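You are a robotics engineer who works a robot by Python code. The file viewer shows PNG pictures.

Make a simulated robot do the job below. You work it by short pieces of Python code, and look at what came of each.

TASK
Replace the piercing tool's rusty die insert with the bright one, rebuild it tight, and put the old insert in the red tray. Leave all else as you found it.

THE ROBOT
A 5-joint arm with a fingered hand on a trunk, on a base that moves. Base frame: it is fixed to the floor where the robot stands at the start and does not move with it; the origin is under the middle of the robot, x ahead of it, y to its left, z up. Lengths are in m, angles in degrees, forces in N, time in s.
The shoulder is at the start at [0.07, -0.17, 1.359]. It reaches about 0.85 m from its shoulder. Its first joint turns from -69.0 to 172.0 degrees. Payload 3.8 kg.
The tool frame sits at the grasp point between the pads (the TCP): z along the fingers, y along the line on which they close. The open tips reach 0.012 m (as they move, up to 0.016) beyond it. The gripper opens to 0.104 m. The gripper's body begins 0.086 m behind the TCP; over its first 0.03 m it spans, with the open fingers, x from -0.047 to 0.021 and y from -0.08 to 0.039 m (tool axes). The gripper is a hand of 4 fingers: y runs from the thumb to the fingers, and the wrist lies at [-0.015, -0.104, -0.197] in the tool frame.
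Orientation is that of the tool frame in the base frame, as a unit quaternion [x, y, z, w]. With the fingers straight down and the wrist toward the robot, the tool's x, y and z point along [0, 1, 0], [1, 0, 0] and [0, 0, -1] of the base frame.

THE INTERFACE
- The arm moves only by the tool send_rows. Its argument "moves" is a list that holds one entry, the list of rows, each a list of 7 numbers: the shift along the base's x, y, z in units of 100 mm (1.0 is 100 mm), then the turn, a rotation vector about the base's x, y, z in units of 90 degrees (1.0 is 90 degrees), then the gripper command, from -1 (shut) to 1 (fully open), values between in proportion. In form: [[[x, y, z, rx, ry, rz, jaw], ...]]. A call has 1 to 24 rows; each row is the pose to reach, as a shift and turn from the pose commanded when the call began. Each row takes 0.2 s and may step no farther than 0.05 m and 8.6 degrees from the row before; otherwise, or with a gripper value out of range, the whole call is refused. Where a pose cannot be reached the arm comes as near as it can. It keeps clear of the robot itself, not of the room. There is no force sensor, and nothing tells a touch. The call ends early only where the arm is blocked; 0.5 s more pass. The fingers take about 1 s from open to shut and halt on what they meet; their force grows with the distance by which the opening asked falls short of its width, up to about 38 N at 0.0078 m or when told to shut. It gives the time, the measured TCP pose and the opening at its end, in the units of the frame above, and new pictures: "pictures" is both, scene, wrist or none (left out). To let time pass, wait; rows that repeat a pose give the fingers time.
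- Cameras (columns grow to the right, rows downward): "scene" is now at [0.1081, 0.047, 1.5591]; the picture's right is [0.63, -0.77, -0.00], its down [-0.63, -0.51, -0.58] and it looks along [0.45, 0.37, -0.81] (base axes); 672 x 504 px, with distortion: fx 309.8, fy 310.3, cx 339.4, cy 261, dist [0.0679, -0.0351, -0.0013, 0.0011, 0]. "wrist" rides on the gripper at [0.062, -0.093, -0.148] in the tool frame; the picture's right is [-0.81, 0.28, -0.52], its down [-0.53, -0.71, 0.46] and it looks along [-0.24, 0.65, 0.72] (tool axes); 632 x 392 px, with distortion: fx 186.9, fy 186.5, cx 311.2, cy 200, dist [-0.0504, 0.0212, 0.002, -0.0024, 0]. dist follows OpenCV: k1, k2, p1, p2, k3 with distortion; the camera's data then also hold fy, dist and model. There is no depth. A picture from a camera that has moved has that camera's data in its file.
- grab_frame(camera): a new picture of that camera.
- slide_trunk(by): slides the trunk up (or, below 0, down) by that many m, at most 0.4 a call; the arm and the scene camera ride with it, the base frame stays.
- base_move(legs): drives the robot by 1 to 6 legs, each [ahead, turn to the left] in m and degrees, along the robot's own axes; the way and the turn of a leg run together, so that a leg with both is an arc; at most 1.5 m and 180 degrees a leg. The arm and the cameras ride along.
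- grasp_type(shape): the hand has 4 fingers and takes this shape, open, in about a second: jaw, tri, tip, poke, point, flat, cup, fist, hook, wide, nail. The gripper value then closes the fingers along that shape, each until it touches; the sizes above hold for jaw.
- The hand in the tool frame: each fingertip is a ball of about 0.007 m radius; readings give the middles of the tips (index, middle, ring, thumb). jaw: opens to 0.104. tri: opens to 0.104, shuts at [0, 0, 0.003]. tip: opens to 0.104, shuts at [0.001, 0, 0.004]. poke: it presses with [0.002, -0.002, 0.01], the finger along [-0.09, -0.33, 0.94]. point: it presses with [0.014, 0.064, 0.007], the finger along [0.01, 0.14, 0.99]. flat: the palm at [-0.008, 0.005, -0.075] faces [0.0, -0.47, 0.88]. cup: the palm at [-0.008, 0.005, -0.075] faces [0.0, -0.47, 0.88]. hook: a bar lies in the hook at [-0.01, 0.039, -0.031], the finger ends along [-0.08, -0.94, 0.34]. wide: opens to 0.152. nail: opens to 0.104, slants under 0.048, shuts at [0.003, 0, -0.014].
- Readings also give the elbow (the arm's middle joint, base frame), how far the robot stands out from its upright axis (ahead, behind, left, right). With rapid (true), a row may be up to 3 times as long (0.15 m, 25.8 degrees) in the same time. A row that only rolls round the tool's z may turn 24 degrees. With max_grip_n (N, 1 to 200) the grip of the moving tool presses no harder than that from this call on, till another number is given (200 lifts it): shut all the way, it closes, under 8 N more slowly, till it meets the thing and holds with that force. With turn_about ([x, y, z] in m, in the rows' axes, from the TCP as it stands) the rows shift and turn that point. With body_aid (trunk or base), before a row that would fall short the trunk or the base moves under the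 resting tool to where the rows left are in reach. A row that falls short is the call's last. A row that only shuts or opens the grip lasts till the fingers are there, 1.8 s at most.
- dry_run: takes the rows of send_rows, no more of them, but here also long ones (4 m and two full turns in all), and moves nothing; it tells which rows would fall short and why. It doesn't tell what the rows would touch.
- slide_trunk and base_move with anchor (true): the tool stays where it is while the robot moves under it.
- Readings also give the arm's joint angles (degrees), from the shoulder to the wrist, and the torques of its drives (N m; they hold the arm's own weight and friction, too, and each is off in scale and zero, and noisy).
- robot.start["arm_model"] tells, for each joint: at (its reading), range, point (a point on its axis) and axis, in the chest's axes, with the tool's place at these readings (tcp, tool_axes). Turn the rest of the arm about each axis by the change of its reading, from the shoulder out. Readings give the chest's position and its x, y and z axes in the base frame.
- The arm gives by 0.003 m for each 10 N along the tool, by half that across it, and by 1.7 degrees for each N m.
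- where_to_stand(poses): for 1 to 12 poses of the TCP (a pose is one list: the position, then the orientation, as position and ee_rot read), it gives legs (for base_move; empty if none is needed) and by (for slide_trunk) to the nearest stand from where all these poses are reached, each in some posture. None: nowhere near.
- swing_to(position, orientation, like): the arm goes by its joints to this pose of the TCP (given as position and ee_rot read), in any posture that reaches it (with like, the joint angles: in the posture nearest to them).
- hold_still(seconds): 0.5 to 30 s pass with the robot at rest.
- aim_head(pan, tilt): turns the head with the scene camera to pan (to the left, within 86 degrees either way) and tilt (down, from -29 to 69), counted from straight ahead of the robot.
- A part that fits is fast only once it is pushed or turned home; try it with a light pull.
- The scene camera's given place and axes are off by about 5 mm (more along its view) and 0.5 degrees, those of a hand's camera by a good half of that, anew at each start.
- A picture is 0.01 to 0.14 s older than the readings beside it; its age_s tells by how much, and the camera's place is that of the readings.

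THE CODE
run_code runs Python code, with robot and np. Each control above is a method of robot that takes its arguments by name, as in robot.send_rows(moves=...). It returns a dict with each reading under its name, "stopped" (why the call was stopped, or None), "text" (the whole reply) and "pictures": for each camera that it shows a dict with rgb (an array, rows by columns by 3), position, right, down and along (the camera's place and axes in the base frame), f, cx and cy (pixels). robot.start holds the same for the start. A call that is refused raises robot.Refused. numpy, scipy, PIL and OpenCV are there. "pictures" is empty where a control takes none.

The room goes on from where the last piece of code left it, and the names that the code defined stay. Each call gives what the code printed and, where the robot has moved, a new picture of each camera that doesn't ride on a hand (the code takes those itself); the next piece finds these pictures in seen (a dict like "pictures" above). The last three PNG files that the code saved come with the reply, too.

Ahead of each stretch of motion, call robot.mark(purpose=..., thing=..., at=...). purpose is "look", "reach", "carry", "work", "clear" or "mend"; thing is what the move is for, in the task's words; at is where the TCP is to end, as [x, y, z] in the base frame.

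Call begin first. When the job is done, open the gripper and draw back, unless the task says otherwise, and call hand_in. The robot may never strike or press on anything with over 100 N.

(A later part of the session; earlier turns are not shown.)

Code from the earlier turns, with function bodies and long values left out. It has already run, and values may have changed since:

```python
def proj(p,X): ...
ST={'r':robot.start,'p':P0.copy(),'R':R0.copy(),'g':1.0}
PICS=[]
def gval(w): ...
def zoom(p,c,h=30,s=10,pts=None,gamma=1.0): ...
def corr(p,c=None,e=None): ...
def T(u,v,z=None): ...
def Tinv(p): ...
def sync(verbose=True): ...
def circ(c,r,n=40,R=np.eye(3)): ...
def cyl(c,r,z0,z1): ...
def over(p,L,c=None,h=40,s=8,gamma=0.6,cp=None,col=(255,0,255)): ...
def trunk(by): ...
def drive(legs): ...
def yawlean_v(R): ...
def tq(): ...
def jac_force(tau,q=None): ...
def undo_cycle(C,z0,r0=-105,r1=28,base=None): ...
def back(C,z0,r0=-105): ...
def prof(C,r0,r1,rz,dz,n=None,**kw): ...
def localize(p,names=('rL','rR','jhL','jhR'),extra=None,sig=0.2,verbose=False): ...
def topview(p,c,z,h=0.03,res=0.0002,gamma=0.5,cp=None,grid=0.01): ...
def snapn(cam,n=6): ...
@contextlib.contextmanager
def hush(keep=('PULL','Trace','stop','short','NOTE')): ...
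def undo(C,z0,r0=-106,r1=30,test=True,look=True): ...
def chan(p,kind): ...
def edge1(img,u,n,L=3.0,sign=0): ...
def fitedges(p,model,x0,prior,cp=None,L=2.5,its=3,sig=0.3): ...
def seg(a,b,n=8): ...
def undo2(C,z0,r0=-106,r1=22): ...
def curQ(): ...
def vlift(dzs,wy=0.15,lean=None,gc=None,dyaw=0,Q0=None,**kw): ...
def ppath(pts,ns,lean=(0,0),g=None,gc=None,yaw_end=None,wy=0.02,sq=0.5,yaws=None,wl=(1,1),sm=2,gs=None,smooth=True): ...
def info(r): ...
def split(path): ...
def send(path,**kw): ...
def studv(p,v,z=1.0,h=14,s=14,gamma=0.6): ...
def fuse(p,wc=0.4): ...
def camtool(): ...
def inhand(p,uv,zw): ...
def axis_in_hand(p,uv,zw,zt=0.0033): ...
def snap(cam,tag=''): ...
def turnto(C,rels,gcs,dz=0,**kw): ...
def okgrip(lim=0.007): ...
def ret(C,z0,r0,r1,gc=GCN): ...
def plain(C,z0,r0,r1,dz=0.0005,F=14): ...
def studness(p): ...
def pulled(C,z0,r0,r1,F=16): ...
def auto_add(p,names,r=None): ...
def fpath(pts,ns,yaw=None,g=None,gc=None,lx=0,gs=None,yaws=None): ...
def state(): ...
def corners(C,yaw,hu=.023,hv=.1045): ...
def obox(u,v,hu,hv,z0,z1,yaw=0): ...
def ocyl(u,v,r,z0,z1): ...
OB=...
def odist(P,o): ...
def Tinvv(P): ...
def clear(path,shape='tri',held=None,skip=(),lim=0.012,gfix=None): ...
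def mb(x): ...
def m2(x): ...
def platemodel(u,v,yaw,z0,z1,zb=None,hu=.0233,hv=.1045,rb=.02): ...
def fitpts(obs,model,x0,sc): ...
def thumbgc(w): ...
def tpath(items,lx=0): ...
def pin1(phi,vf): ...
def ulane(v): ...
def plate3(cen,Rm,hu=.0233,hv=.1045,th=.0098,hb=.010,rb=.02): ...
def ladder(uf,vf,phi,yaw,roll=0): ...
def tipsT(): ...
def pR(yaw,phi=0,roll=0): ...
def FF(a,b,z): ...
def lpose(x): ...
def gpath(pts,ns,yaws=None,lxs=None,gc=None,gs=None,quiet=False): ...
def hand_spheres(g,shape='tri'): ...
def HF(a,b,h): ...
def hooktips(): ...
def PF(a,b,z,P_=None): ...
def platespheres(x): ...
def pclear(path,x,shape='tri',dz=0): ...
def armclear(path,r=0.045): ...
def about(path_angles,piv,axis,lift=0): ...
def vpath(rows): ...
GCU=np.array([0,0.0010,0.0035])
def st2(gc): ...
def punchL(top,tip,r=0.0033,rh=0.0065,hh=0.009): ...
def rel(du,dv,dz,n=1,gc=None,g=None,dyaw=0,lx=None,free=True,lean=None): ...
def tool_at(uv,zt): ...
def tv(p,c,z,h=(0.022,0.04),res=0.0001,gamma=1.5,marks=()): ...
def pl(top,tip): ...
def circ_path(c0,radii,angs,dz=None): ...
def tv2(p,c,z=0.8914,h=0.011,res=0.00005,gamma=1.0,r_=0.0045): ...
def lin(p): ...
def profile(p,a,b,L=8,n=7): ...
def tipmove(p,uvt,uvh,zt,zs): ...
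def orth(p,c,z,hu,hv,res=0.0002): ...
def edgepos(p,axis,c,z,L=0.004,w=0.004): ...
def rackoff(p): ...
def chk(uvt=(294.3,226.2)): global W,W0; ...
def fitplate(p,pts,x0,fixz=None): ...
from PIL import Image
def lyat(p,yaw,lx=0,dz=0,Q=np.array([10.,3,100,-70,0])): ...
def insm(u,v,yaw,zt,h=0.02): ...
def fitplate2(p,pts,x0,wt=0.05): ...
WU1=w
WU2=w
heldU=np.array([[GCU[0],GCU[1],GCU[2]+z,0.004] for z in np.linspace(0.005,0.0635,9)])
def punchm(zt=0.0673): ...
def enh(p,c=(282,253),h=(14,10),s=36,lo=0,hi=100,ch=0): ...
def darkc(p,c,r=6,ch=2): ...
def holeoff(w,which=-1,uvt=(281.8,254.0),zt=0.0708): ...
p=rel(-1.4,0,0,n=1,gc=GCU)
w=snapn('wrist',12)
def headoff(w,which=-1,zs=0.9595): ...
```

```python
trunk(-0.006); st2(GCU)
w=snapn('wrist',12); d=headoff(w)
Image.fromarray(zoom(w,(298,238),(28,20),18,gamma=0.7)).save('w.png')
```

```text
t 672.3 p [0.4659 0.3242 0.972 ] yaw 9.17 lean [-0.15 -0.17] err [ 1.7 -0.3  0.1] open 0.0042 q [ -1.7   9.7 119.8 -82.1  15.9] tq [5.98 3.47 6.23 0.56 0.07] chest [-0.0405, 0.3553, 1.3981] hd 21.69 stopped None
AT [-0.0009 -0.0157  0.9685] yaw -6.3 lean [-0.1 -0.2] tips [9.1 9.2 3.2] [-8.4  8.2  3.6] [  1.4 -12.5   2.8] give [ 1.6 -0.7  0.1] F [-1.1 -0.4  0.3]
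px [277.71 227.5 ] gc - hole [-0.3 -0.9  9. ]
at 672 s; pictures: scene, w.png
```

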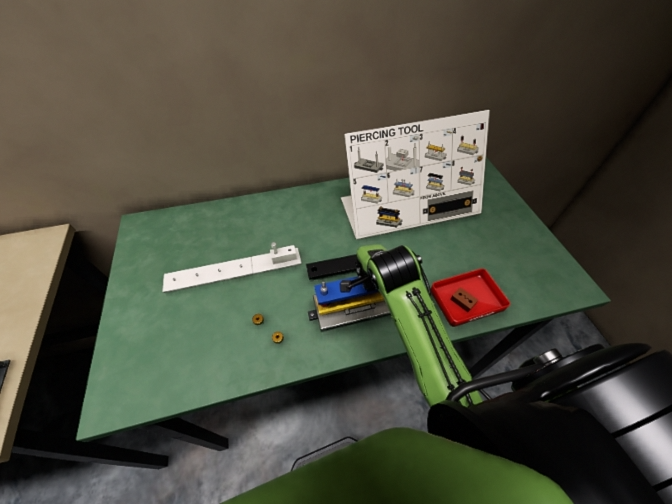

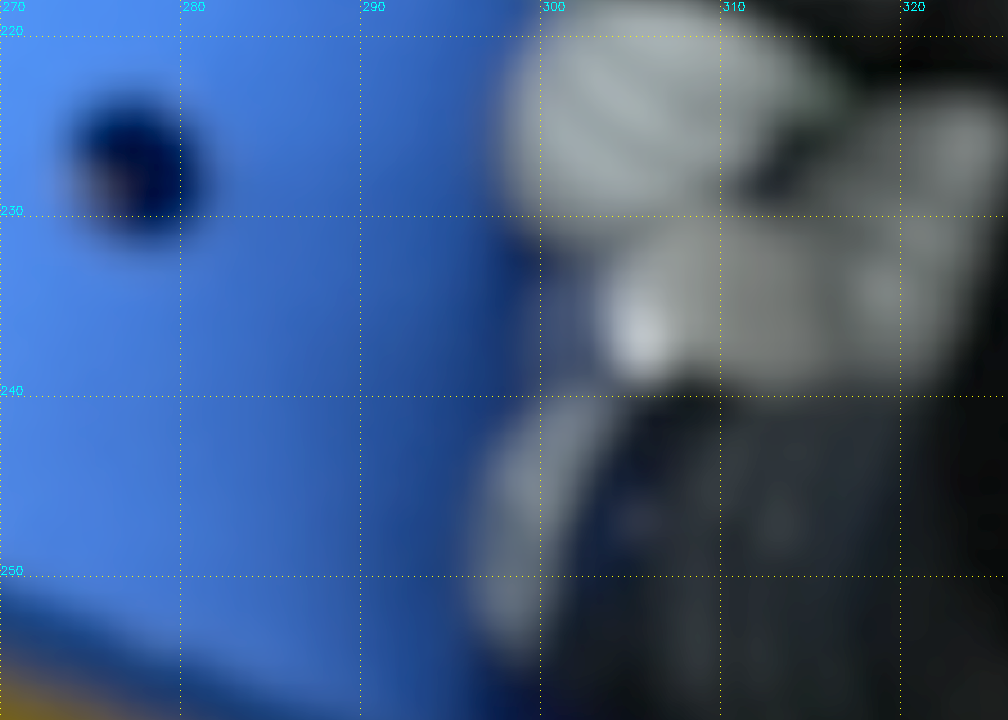

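```python
robot.mark(purpose="carry",thing="punch",at=list(map(float,T(-0.0009,-0.0157,0.9655))))
trunk(-0.003); st2(GCU); sync()
robot.mark(purpose="clear",thing="punch",at=list(map(float,T(0,-0.015,0.99))))
send([(ST['p'],ST['R'],gval(0.026))]*2)
a=ST['p']+ST['R']@GCU
path=gpath([a+[0,0,0.025]],[1],yaws=-6.5,lxs=0,gc=GCU,gs=gval(0.028))
send(path); st2(GCU)
w=snapn('wrist',12); WU5=w
Lh=cyl(T(-0.0006,-0.0148),0.0072,0.9595,0.9685)+[circ(T(-0.0006,0.0152,0.9595),0.0045)]
Image.fromarray(over(w,Lh,c=(288,238),h=(32,24),s=18,gamma=0.8)).save('w.png')
```

```text
t 673.1 p [0.4662 0.3234 0.9706] yaw 9.17 lean [-0.15 -0.17] err [ 2.  -1.1  1.7] open 0.005 q [ -1.5   9.6 119.8 -82.2  15.9] tq [4.49 3.13 5.45 0.58 0.1 ] chest [-0.0417, 0.3548, 1.3971] hd 21.69 stopped None
AT [-0.0009 -0.0166  0.9671] yaw -6.3 lean [-0.1 -0.2] tips [9.1 9.2 3.2] [-8.4  8.2  3.6] [  1.4 -12.5   2.8] give [ 1.6 -1.6  1.7] F [-0.5  0.8 -2.7]
sync shift [ 1.5 -0.1 -0.1] spread [0.7 0.4 0.6] meas-cmd [ 0.5 -1.   1.7] rot [-0.16 -0.18  0.14]
t 674.8 p [0.4666 0.3233 0.9702] yaw 9.24 lean [-0.15 -0.17] err [ 0.9 -1.1  1.3] open 0.0287 q [ -1.6   9.7 119.7 -82.1  15.9] tq [4.61 3.97 4.89 0.3  0.03] chest [-0.0415, 0.3549, 1.3971] hd 21.69 stopped None
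yaw [-6.5] lx [-0.] ly [-0.6] q [  0.  10. 123. -88.  16.]
t 675.5 p [0.4668 0.3233 0.9949] yaw 9.08 lean [-0.2  -0.58] err [ 1.1 -1.1  1. ] open 0.0277 q [  0.3  10.1 123.2 -87.5  15.6] tq [6.37 3.48 5.47 0.65 0.11] chest [-0.0413, 0.3549, 1.397] hd 21.69 stopped None
AT [-0.0003 -0.0169  0.9914] yaw -6.4 lean [-0.2 -0.6] tips [ 8.8 21.   3.2] [-8.8 22.1  3.1] [  0.  -21.7   3. ] give [ 0.8 -1.3  1. ] F [ 0.9  0.2 -2. ]
at 676 s; pictures: scene, w.png
```

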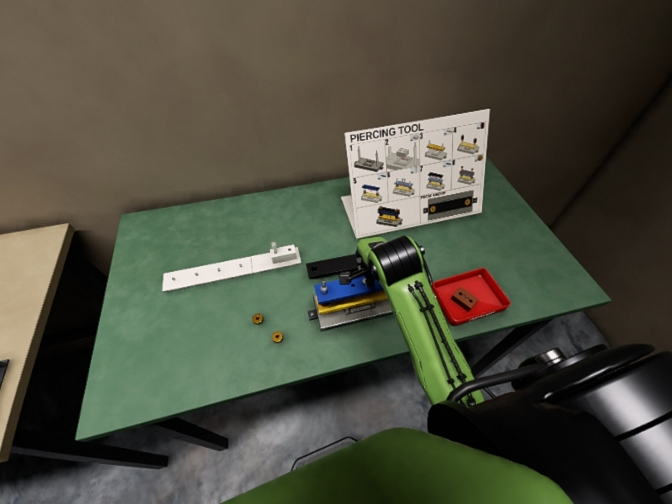

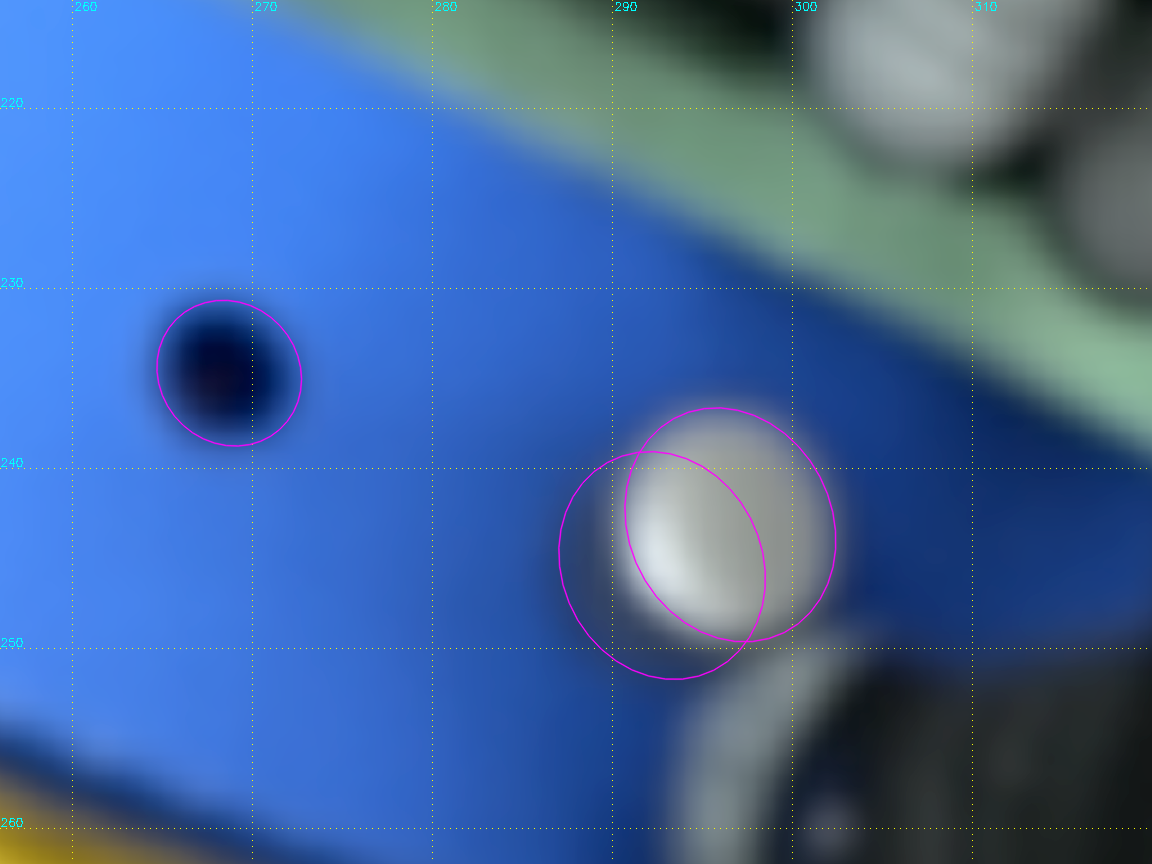

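```python
OB['hR']=('c',-0.0005,-0.015,0.0075,0.9595,0.969)
robot.mark(purpose="reach",thing="punch",at=list(map(float,T(0.1997,0.185,0.9255))))
path=gpath([T(0.055,0.0,1.005),T(0.135,0.08,1.0),T(0.19,0.172,0.975),T(0.199,0.184,0.947)],[2,3,3,2],yaws=[-3,8,20,21.5],lxs=0,gc=GCU,gs=gval(0.028))
clear(path,lim=0.025); armclear(path)
```

```text
yaw [-4.8 -3.   0.7  4.3  8.  12.  16.  20.  20.8 21.5] lx [-0. -0. -0.  0. -0. -0. -0. -0. -0. -0.] ly [-0.8 -1.1 -0.1  0.6  1.   1.4  1.4  1.1  0.8  0.5] q [ 38. -10.  57. -59. -12.]
clearances mm: {'puL/finger': (np.float64(13.4), 9), 'puL/thumb': (np.float64(15.7), 9), 'hR/thumb': (np.float64(18.6), 0)}
forearm (np.float64(0.1019), 'studL', 9)
at 676 s; pictures: none, as the robot has not moved
```

```python
send(path); t0=tq(); st2(GCU); sync()
w=snapn('wrist',10); WU6=w
L=cyl(T(0.1997,0.185),0.0072,0.921,0.930)+[circ(T(0.1997,0.185,0.8914),0.004),circ(T(0.1996,0.1451,0.8914),0.004)]
Image.fromarray(over(w,L,c=(295,245),h=(35,28),s=16,gamma=1.0)).save('w.png')
```

```text
t 678.0 p [0.604  0.5699 0.9511] yaw 37.28 lean [-0.    0.26] err [-1.4  0.3  0.6] open 0.0284 q [ 38.   -9.6  57.1 -59.1 -12. ] tq [13.98 -1.91  6.1   0.77  0.09] chest [-0.0414, 0.3552, 1.3971] hd 21.69 stopped None
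AT [0.1977 0.1846 0.9476] yaw 21.8 lean [-0.   0.3] tips [ 8.8 21.   3.2] [-8.1 20.8  4.1] [  0.  -21.7   3. ] give [-1.3  0.6  0.6] F [0. 0. 0.]
sync shift [-0.1  0.   0.1] spread [0.5 0.5 0.6] meas-cmd [-1.3  0.2  0.5] rot [-0.22 -0.17  0.28]
at 678 s; pictures: scene, w.png
```

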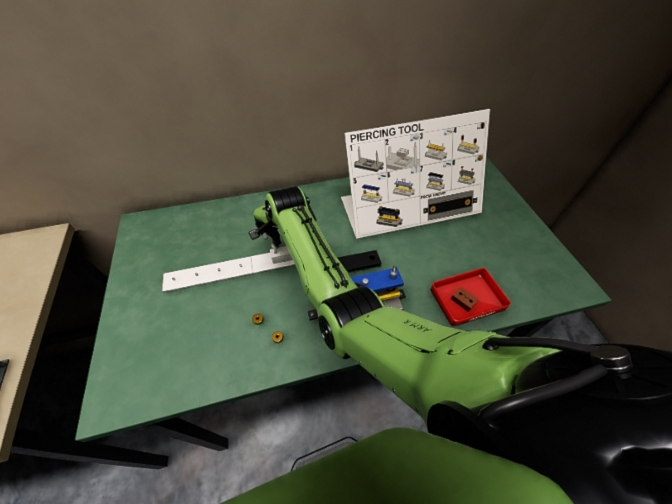

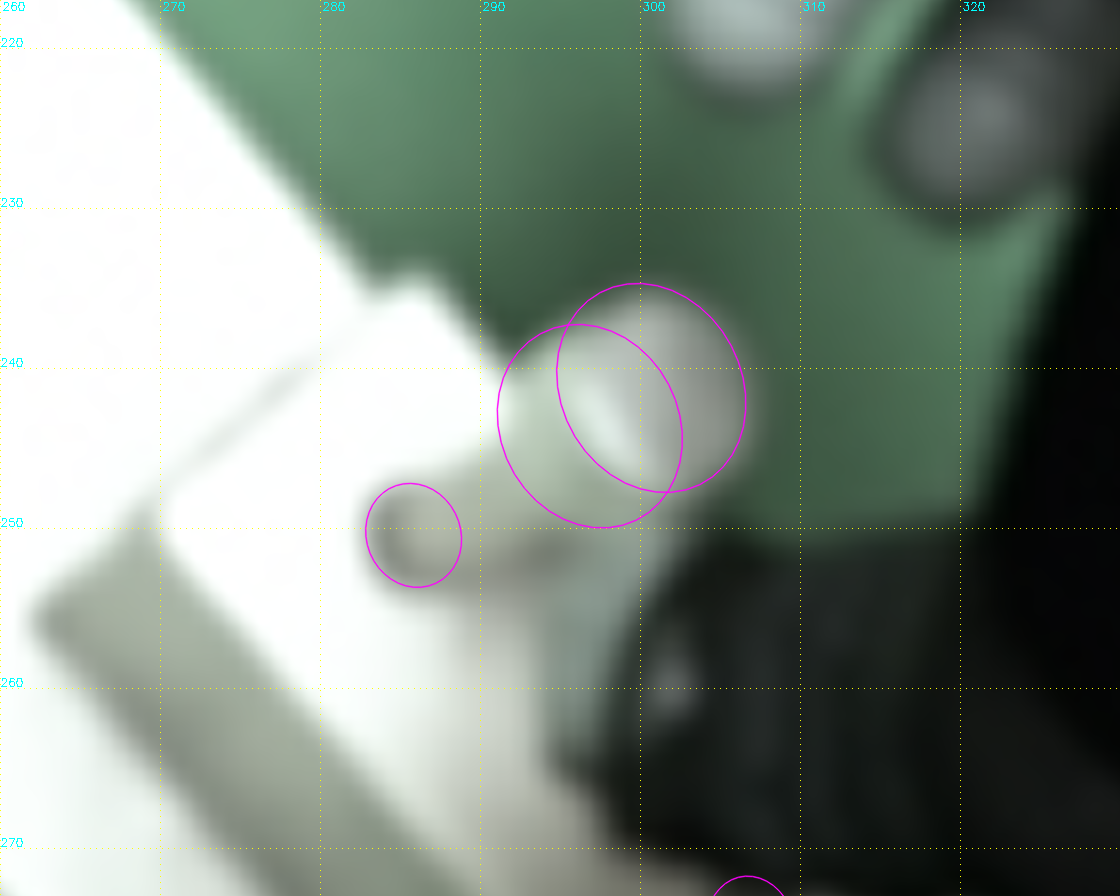

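```python
p=gpath([T(0.1995,0.1845,0.925)],[2],yaws=22,lxs=0,gc=GCU,gs=gval(0.024))
send(p); t0=tq(); st2(GCU)
w=snapn('wrist',10)
Image.fromarray(over(w,L,c=(300,235),h=(35,28),s=16,gamma=1.0)).save('w.png')
```

```text
yaw [21.8 22. ] lx [-0.  0.] ly [ 0.2 -0.1] q [ 39.  -9.  52. -54. -12.]
t 678.8 p [0.6055 0.5688 0.9276] yaw 37.43 lean [ 0.05 -0.15] err [-0.2 -1.5 -0.9] open 0.0233 q [ 38.4  -9.4  51.8 -54.2 -12.4] tq [14.89 -1.5   5.95  0.64  0.11] chest [-0.0415, 0.3548, 1.3971] hd 21.69 stopped None
AT [0.1989 0.1831 0.9241] yaw 21.9 lean [ 0.1 -0.2] tips [ 8.1 19.   3.4] [-9.  19.8  3.4] [  0.3 -20.4   3.3] give [-0.6 -1.4 -0.9] F [0. 0. 0.]
at 679 s; pictures: scene, w.png
```

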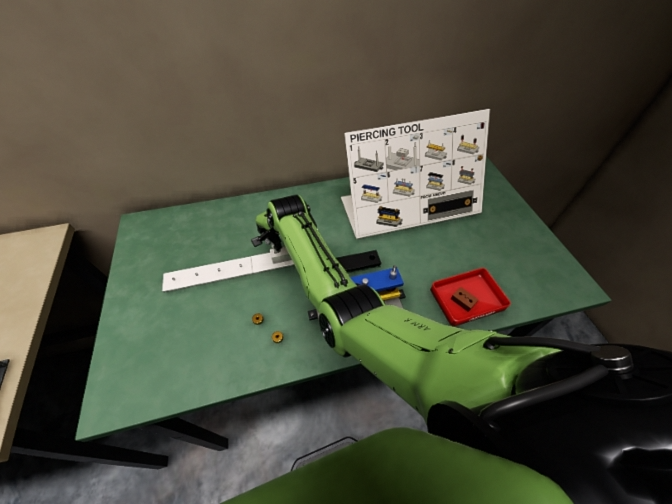

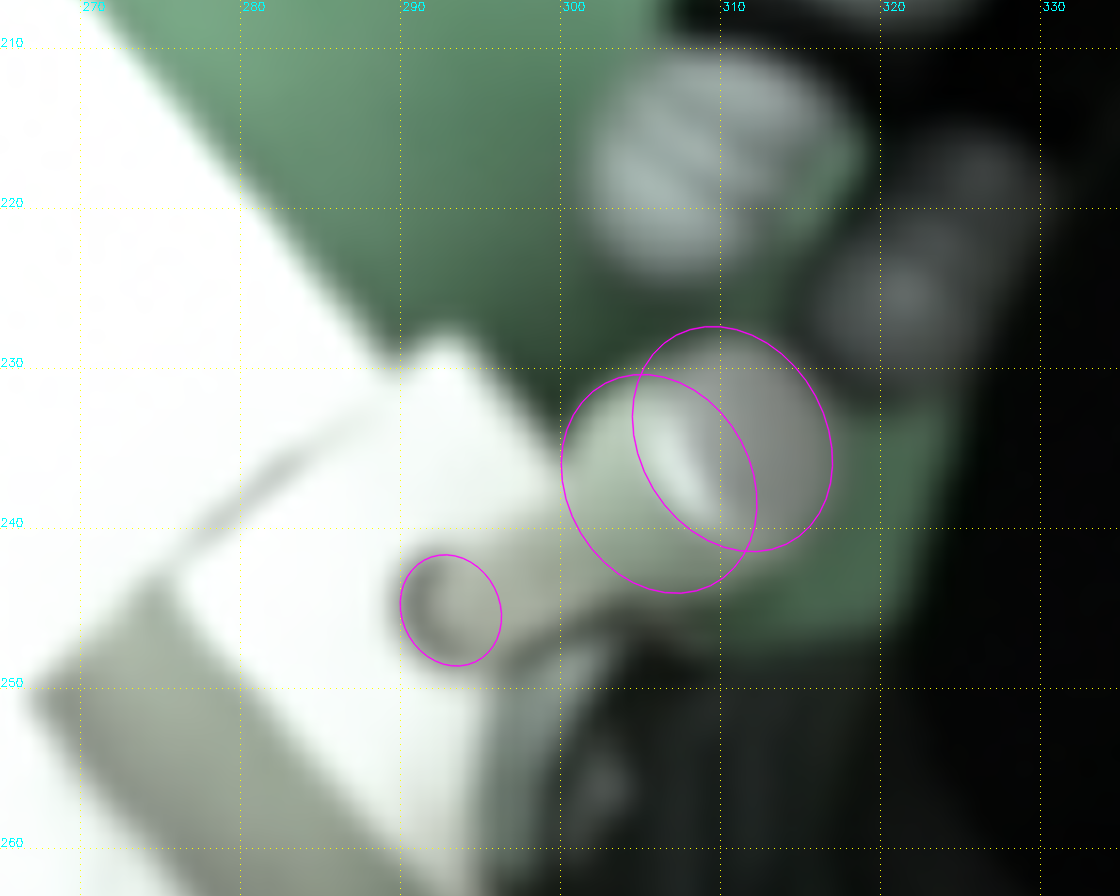

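```python
send([(ST['p']+[0,0,0.0008],ST['R'],-1.)]*2,max_grip_n=7); st2(GCU)
WU7=snapn('wrist',10)
f=np.array(ST['r']['fingertips'])*1000
if abs(f[0][1]-f[1][1])<3 and f[3][1]<-9:
    robot.mark(purpose="carry",thing="punch",at=list(map(float,T(-0.0005,0.015,0.966))))
    trunk(0.05); st2(GCU); sync()
w=snapn('wrist',16); WU8=w
Image.fromarray(np.hstack([over(WU7,L,c=(298,243),h=(25,22),s=15,gamma=1.0),over(w,punchm()+L[2:3],c=(295,245),h=(25,22),s=15,gamma=1.5)])).save('w.png')
Image.fromarray(np.hstack([enh(w,s=26,lo=0,hi=255,ch=2),enh(WU2,s=26,lo=0,hi=255,ch=2)])).save('w2.png')
```

```text
t 680.5 p [0.6044 0.5703 0.9293] yaw 37.54 lean [0. 0.] err [-1.3  0.   0. ] open 0.007 q [ 38.5  -9.4  51.7 -54.3 -12.4] tq [15.22 -1.31  6.74  0.65  0.1 ] chest [-0.0414, 0.3549, 1.3971] hd 21.69 stopped None
AT [0.1982 0.1849 0.9258] yaw 22.0 lean [0. 0.] tips [ 8.  10.1  3.7] [-9.4 11.2  4.1] [ 0.3 -9.6  3.2] give [-1.3  0.4  0. ] F [-0.7 -1.   2. ]
t 681.7 p [0.6056 0.5706 0.9788] yaw 37.43 lean [ 0.05 -0.15] err [-0.1  0.3 -0.5] open 0.0071 q [ 38.6  -9.4  51.6 -54.2 -12.4] tq [14.92 -1.23  6.6   0.64  0.07] chest [-0.0412, 0.3554, 1.446] hd 21.69 stopped None
AT [0.1995 0.1848 0.9753] yaw 21.9 lean [ 0.1 -0.2] tips [ 8.  10.1  3.7] [-9.4 11.2  4.1] [ 0.3 -9.6  3.2] give [-0.   0.3 -0.5] F [-0.5 -1.   1.4]
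sync shift [ 0.2 -0.2 -0.2] spread [0.4 0.5 0.3] meas-cmd [-0.3  0.6 -0.3] rot [-0.1  -0.01 -0.07]
at 682 s; pictures: scene, w.png, w2.png
```

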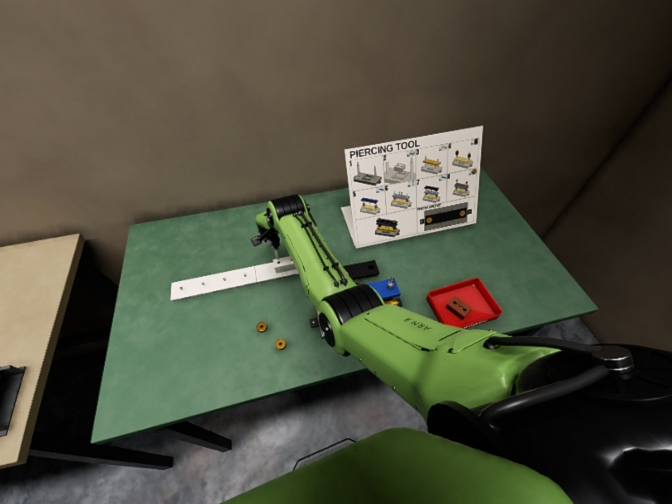

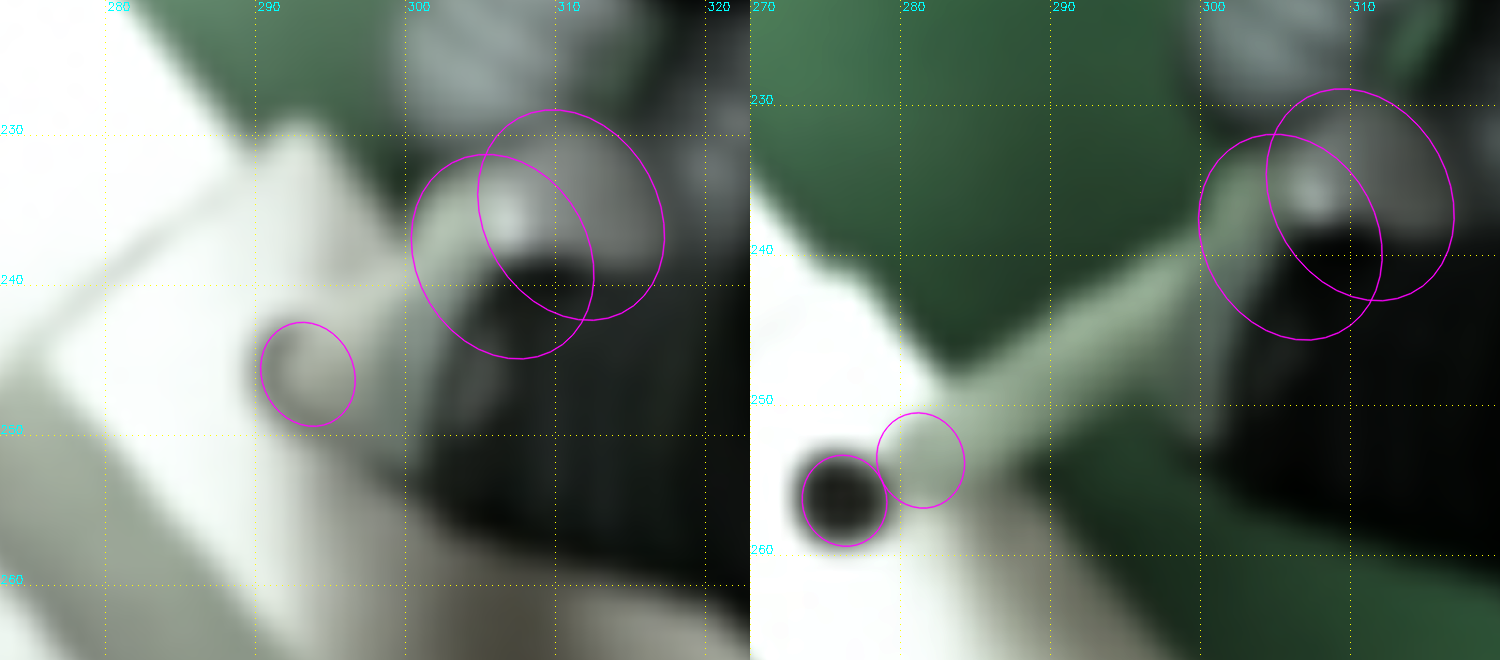

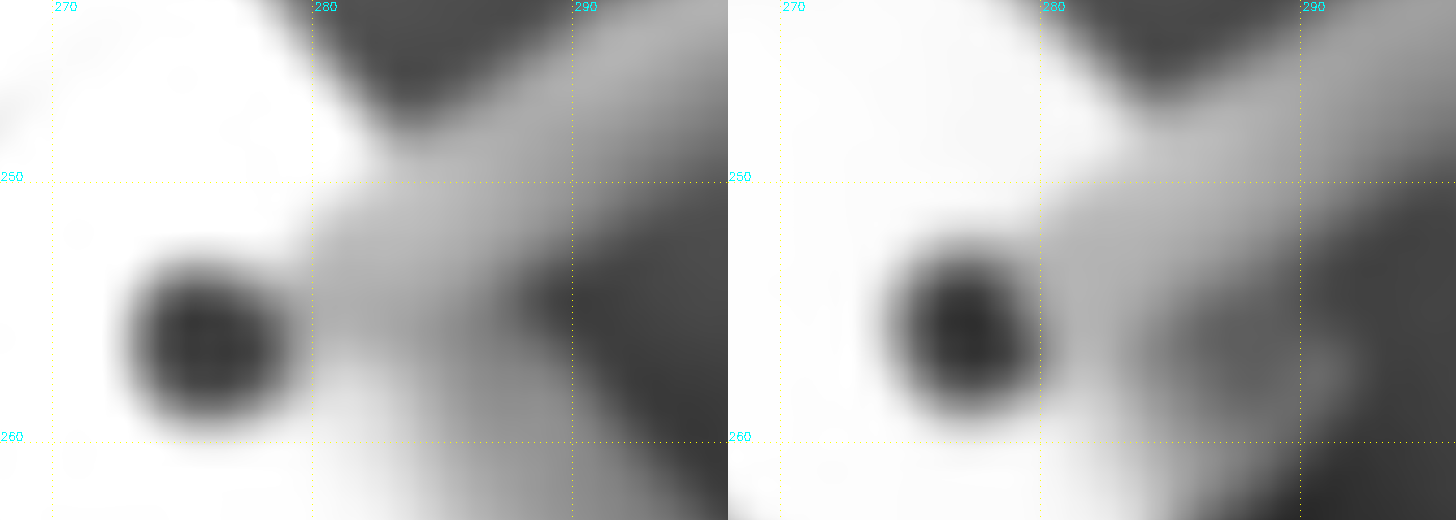

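```python
OB.pop('puL')
GT=tool_at((281.7,253.8),0.0708); print(GT)
r=ppath([T(0.185,0.16,0.945),T(0.115,0.075,0.985),T(0.035,0.02,0.988),T(0.0,0.0152,0.981),T(0.0,0.0152,0.970)],[2,3,3,2,1],lean=(-1.3,0),gc=GT); info(r)
clear(r['path'],held=heldU,gfix=gval(0.008),lim=0.035)
```

```text
[-0.0004  0.0008  0.0708]
yaw [22. 21. 20. 17. 13.  9.  6.  3.  1. -0. -0. -0.] 
lean [0.1 0.1 0.7 0.5 0.7 1.  1.1 1.2 1.3 1.3 1.2 1.3] end [-1.3   0.02] [ -0.   5. 123. -85.   8.] rot 4.0 step 0.039
clearances mm: {'blue/HELD': (np.float64(10.3), 10), 'hR/HELD': (np.float64(19.6), 10), 'rack/HELD': (np.float64(25.3), 0)}
at 682 s; pictures: none, as the robot has not moved
```

```python
send(r['path']); t0=tq(); st2(GT); sync()
w=snapn('wrist',20); WU9=w
Image.fromarray(np.hstack([enh(w,s=26),enh(w,s=26,ch=2,hi=200)])).save('w.png')
Image.fromarray(zoom(w,(292,250),(35,28),16,gamma=0.8)).save('w2.png')
```

```text
t 685.0 p [0.459  0.3554 1.0419] yaw 15.69 lean [-1.47 -0.04] err [1.9 1.3 1.1] open 0.007 q [ -0.1   4.8 123.  -84.8   7.7] tq [6.32 2.18 6.43 0.7  0.01] chest [-0.0415, 0.3553, 1.4461] hd 21.69 stopped None
AT [0.0024 0.0159 0.9711] yaw 0.2 lean [-1.5 -0. ] tips [9.1 9.  4.2] [-9.4 11.2  4.1] [ 0.3 -9.6  3.2] give [2.2 0.7 1.1] F [0. 0. 0.]
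sync shift [-0.   0.1  0. ] spread [0.3 0.4 0.1] meas-cmd [1.9 1.2 1.1] rot [-0.01 -0.17  0.34]
at 685 s; pictures: scene, w.png, w2.png
```

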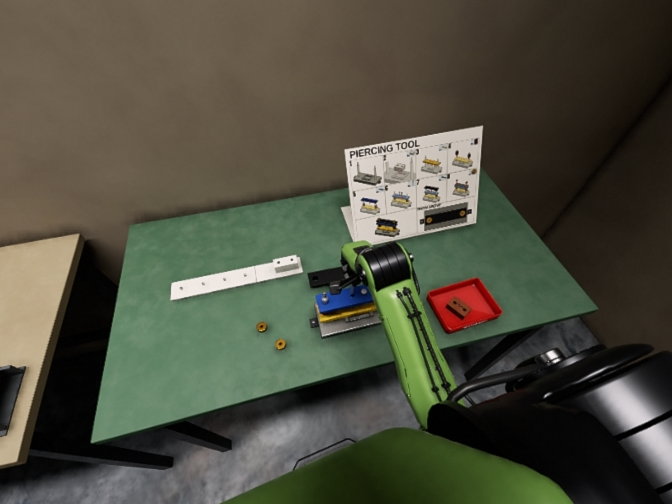

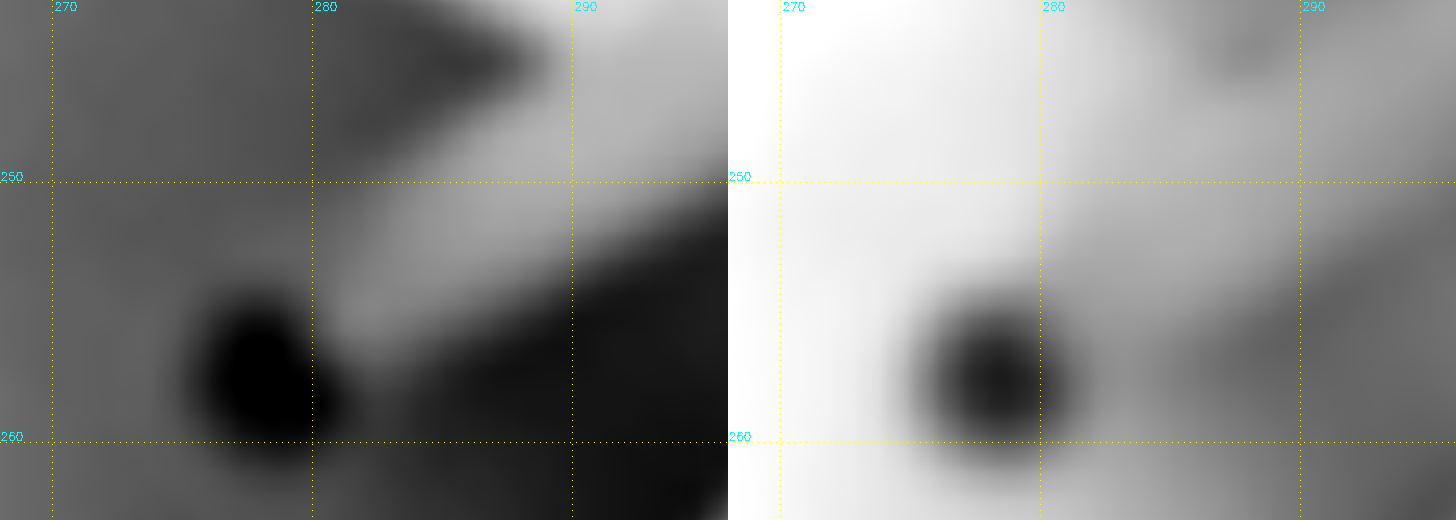

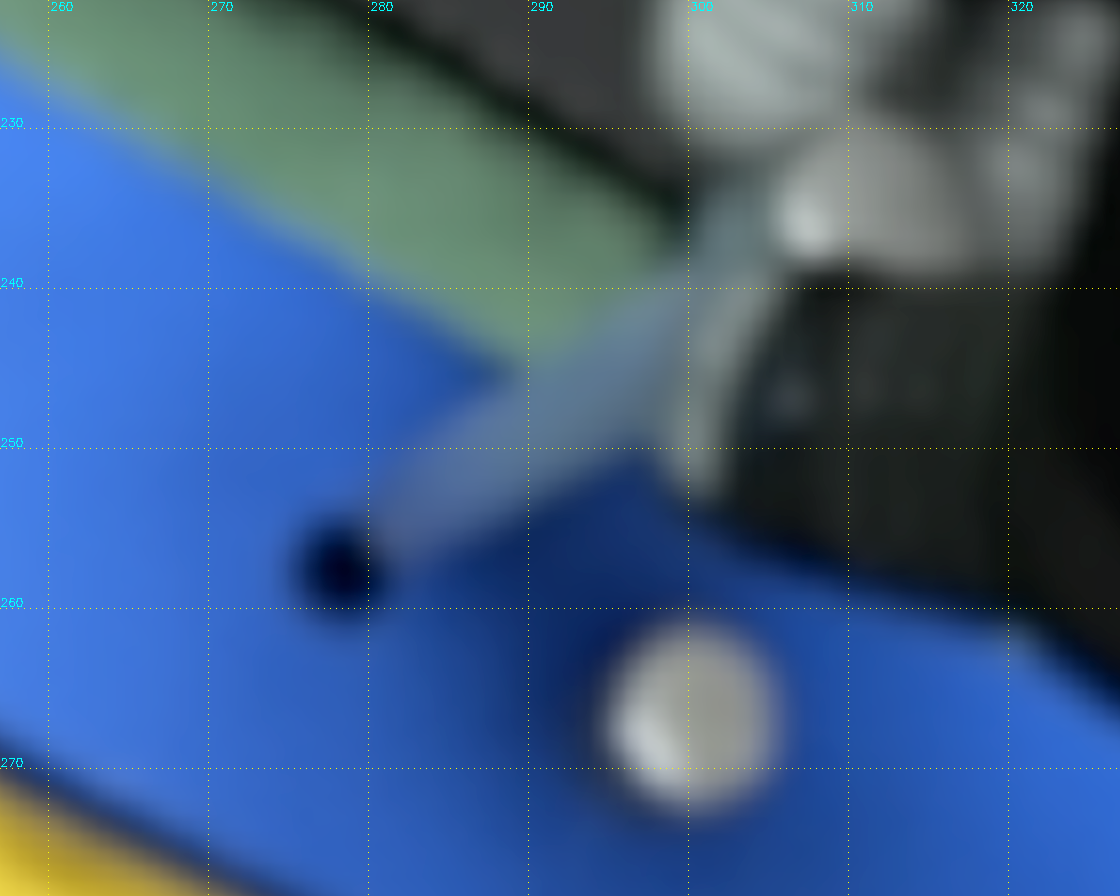

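```python
def brightc(p,c,r=9):
    a=p['rgb'][...,0].astype('f4'); c=np.array(c,float)
    for it in range(4):
        x0,y0=np.round(c).astype(int); Y,X=np.mgrid[y0-r:y0+r+1,x0-r:x0+r+1]; b=a[Y,X]; d=np.hypot(X-c[0],Y-c[1])
        hi=np.median(b[d<3.5]); wgt=np.clip((b/hi-0.45)/0.3,0,1)*(d<=r-0.5); c=np.array([(wgt*X).sum(),(wgt*Y).sum()])/wgt.sum()
    return c
def wpt(w,uv,z): P,R=w['tcp']; return P+R@inhand(w,uv,z)
hb=brightc(w,(300.4,266.8)); HREF=wpt(w,(278.4,257.6),0.9595)-wpt(w,hb,0.9685); print(hb,(Tinv(HREF+T(0,0,0))*1000).round(1))
GT=tool_at((282.1,254.0),0.0708)
def tipoff(w):
    P,R=w['tcp']; hb=brightc(w,proj(corr(w),T(-0.0005,-0.0148,0.9685))[0]); h=wpt(w,hb,0.9685)+HREF
    d=(Tinv(h)-Tinv(P+R@GT))*1000; print('head px',hb.round(2),'move',d.round(2),'gc-hole',((Tinv(P+R@GCU)-Tinv(h))*1000).round(1)); return d
d=tipoff(w)
p=rel(d[0]+0.9,d[1]+0.3,-7.0,n=1,gc=GT)
send(p); t0=tq(); st2(GT)
w=snapn('wrist',20); d=tipoff(w)
Image.fromarray(np.hstack([enh(w,s=26),enh(w,s=26,ch=2,hi=200)])).save('w.png')
```

```text
[300.279 266.95 ] [ 0.9 29.7 -9. ]
head px [300.28 266.95] move [ -1.77  -0.49 -11.05] gc-hole [ 0.2  1.5 78.3]
yaw -0.1 lean [-1.3  0. ] q [ -1.   5. 122. -83.   8.]
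t 685.7 p [0.4574 0.3546 1.0348] yaw 15.69 lean [-1.33  0.14] err [1.1 0.8 1. ] open 0.0065 q [ -0.9   4.7 122.3 -83.3   7.7] tq [5.97 2.69 5.48 0.85 0.14] chest [-0.0417, 0.3552, 1.4461] hd 21.69 stopped None
AT [0.0005 0.0152 0.964 ] yaw 0.2 lean [-1.3  0.1] tips [9.1 9.  4.2] [-8.8  9.7  3.7] [  0.  -10.8   2.5] give [1.3 0.5 1. ] F [0. 0. 0.]
head px [303.45 264.74] move [-0.37 -0.59 -3.77] gc-hole [-1.1  1.4 71.1]
at 686 s; pictures: scene, w.png
```

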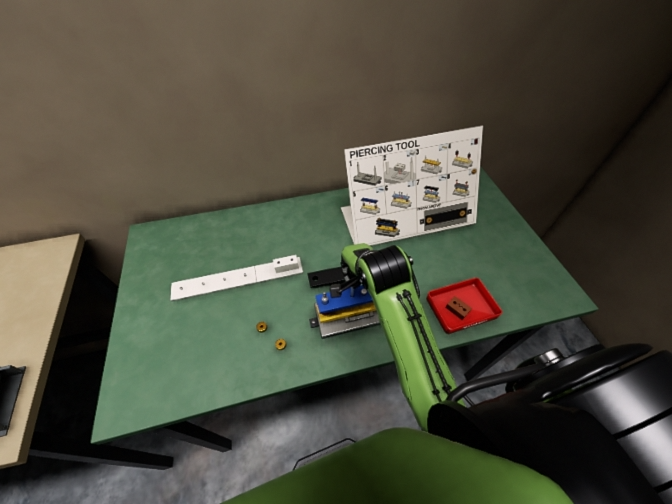

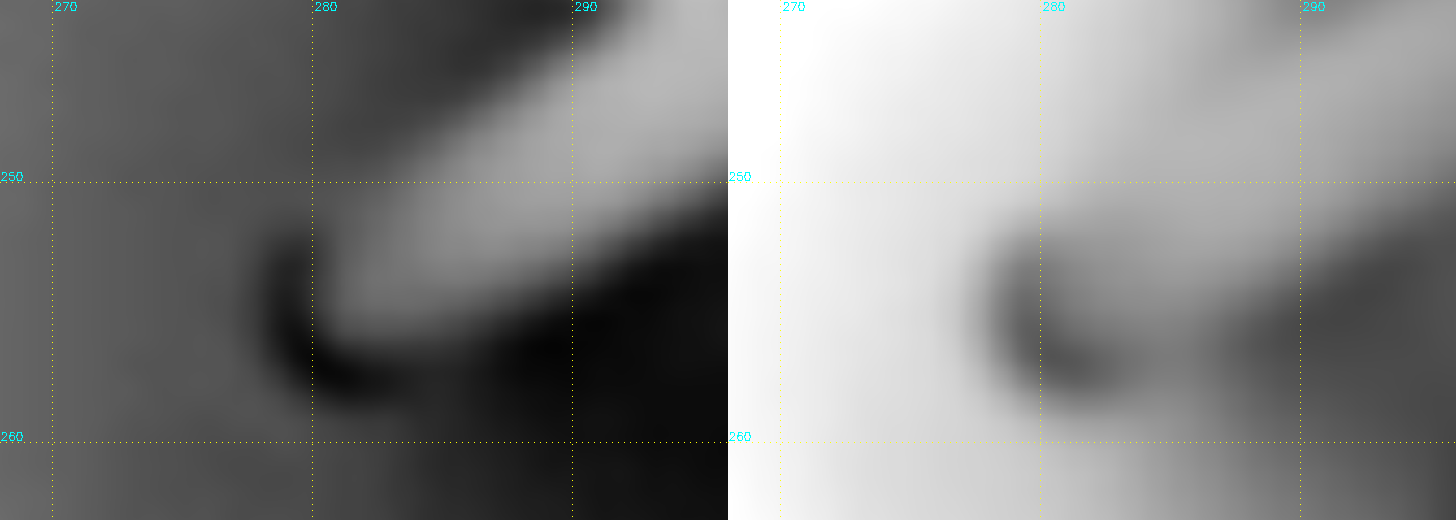

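```python
trunk(-0.008); st2(GT)
w=snapn('wrist',16); d=tipoff(w)
Image.fromarray(np.hstack([enh(w,s=26),zoom(w,(298,242),(28,20),13,gamma=0.7)])).save('w.png')
```

```text
t 686.5 p [0.4581 0.3561 1.0282] yaw 15.69 lean [-1.56  0.03] err [1.8 2.3 2.4] open 0.0053 q [ -0.8   4.8 122.4 -83.5   7.7] tq [4.62 2.89 5.5  0.5  0.03] chest [-0.041, 0.3562, 1.4378] hd 21.69 stopped None
AT [0.0019 0.0163 0.9574] yaw 0.2 lean [-1.6  0. ] tips [9.1 9.  4.2] [-8.6  9.5  3.4] [  0.  -10.8   2.5] give [2.4 1.7 2.4] F [-1.9 -1.8  0.3]
head px [305.94 264.19] move [-0.94 -0.93  2.34] gc-hole [-0.8  1.8 64.9]
at 687 s; pictures: scene, w.png
```

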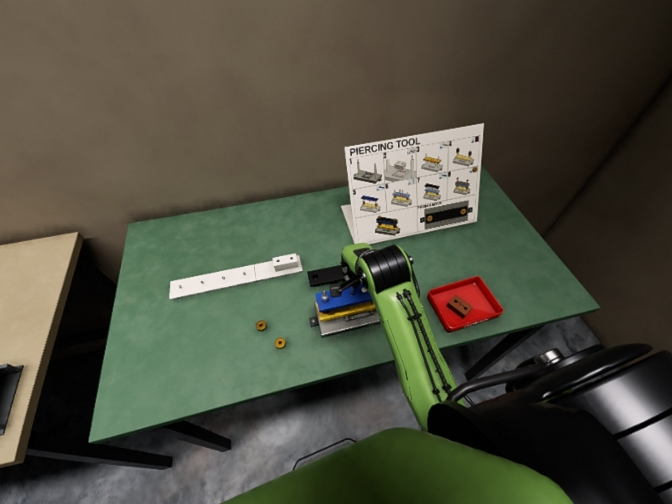

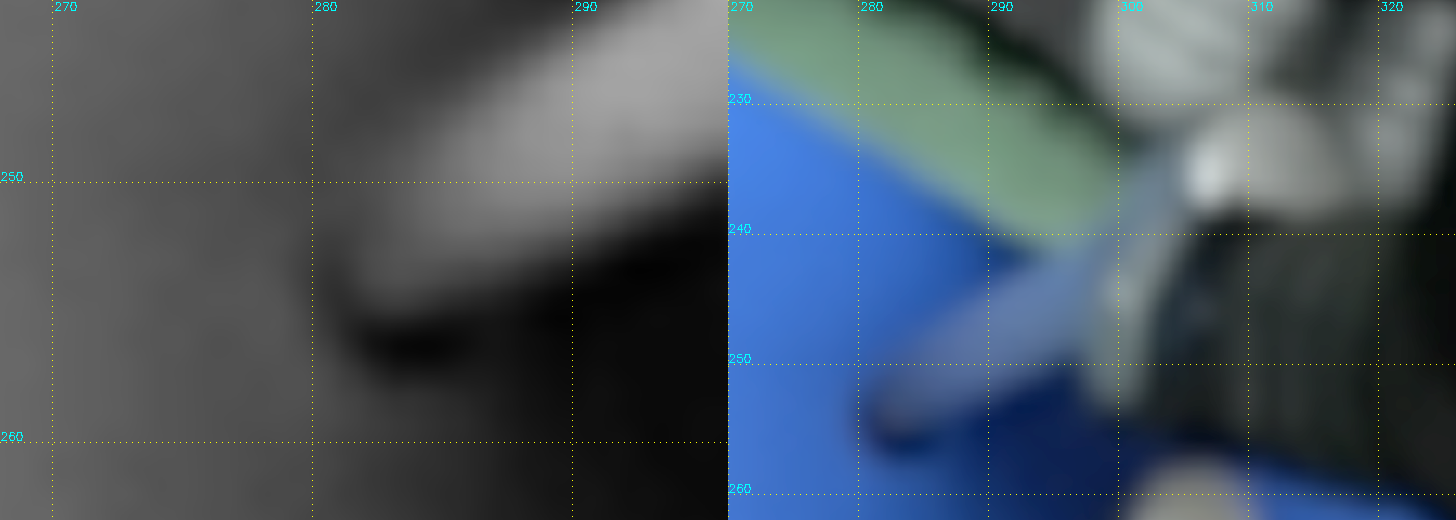

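```python
sync()
p=rel(-1.0,-1.0,1.5,n=1,gc=GT)
send(p); st2(GT)
w=snapn('wrist',16); d=tipoff(w)
Image.fromarray(np.hstack([enh(w,s=26),zoom(w,(298,242),(28,20),13,gamma=0.7)])).save('w.png')
```

```text
sync shift [0.1 0.7 0.6] spread [0.4 0.4 0.5] meas-cmd [1.7 1.6 1.8] rot [ 0.08 -0.24  0.24]
yaw -0.2 lean [-1.3  0. ] q [ -1.   5. 123. -84.   8.]
t 687.6 p [0.4564 0.3538 1.0272] yaw 15.69 lean [-1.38 -0.11] err [ 0.7  0.6 -0.7] open 0.0052 q [ -1.    5.  122.8 -83.7   7.9] tq [5.5  2.73 6.83 0.86 0.12] chest [-0.04, 0.3547, 1.4388] hd 21.69 stopped None
AT [-0.0006  0.0144  0.9564] yaw 0.2 lean [-1.4 -0.1] tips [9.1 9.  4.2] [-8.6  9.5  3.4] [  0.  -10.8   2.5] give [ 0.8  0.4 -0.7] F [-2.6 -1.   3.7]
head px [304.62 262.35] move [0.35 1.64 2.51] gc-hole [-1.8 -0.6 64.8]
at 688 s; pictures: scene, w.png
```

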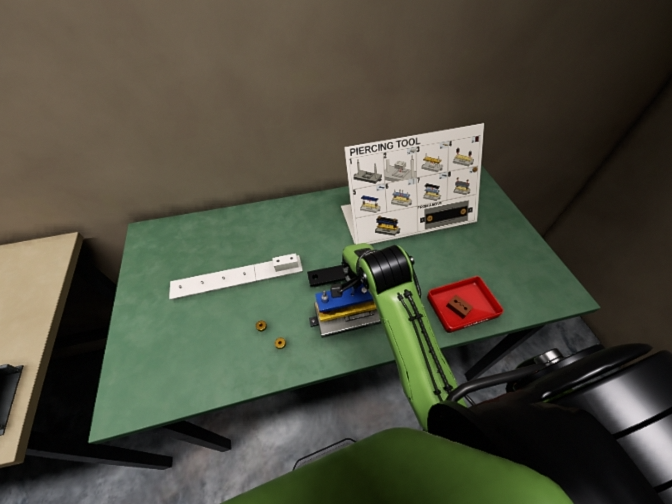

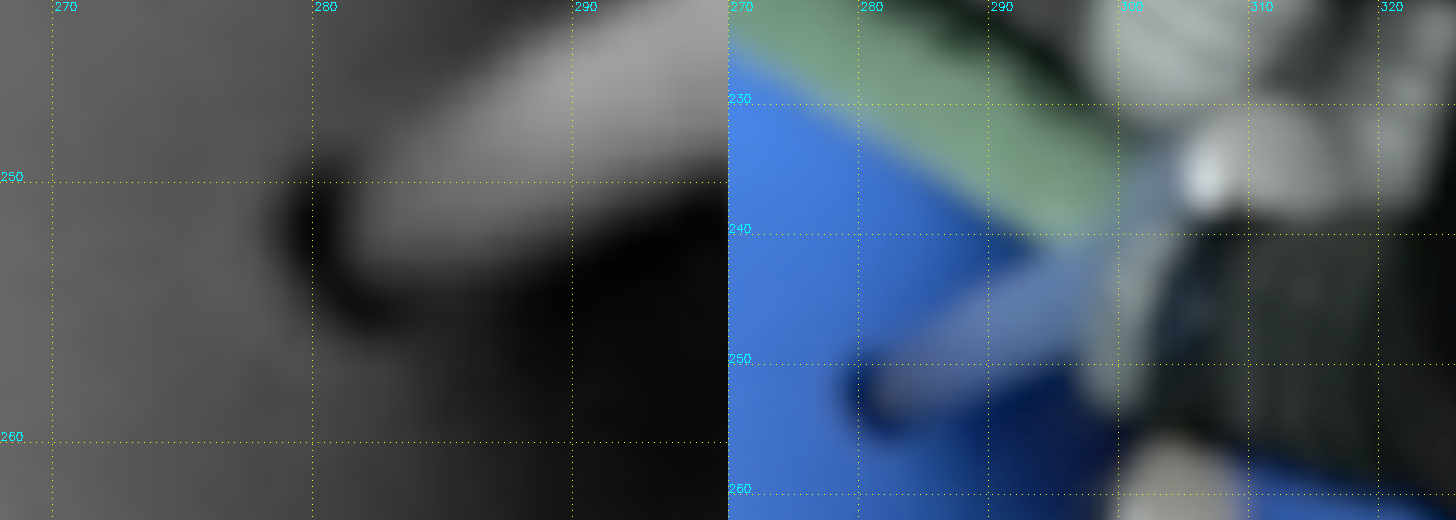

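```python
robot.mark(purpose="mend",thing="punch",at=list(map(float,T(0,0.015,1.03))))
trunk(0.006); st2(GT)
w=snapn('wrist',20); WU10=w; d=tipoff(w)
Image.fromarray(np.vstack([np.hstack([enh(w,s=26),zoom(w,(298,242),(28,20),13,gamma=0.7)]),np.hstack([enh(WU9,s=26),zoom(WU9,(298,242),(28,20),13,gamma=0.7)])])).save('w.png')
s=snapn('scene',16)
Image.fromarray(zoom(s,(355,290),(20,16),26,gamma=0.7)).save('s.png')
```

```text
t 688.5 p [0.456  0.3532 1.0343] yaw 15.69 lean [-1.22 -0.09] err [ 0.3 -0.   0.4] open 0.0066 q [ -0.9   5.  122.9 -84.    7.9] tq [6.51 3.12 6.38 0.72 0.12] chest [-0.0405, 0.3554, 1.4417] hd 21.69 stopped None
AT [-0.0014  0.0139  0.9635] yaw 0.2 lean [-1.2 -0.1] tips [8.2 9.1 3. ] [-8.8 10.3  4.5] [ 0.2 -9.9  2.4] give [ 0.3 -0.1  0.4] F [-1.7 -1.6  3.1]
head px [302.34 263.29] move [ 0.83  1.36 -4.06] gc-hole [-2.1 -0.3 71.3]
at 688 s; pictures: scene, w.png, s.png
```

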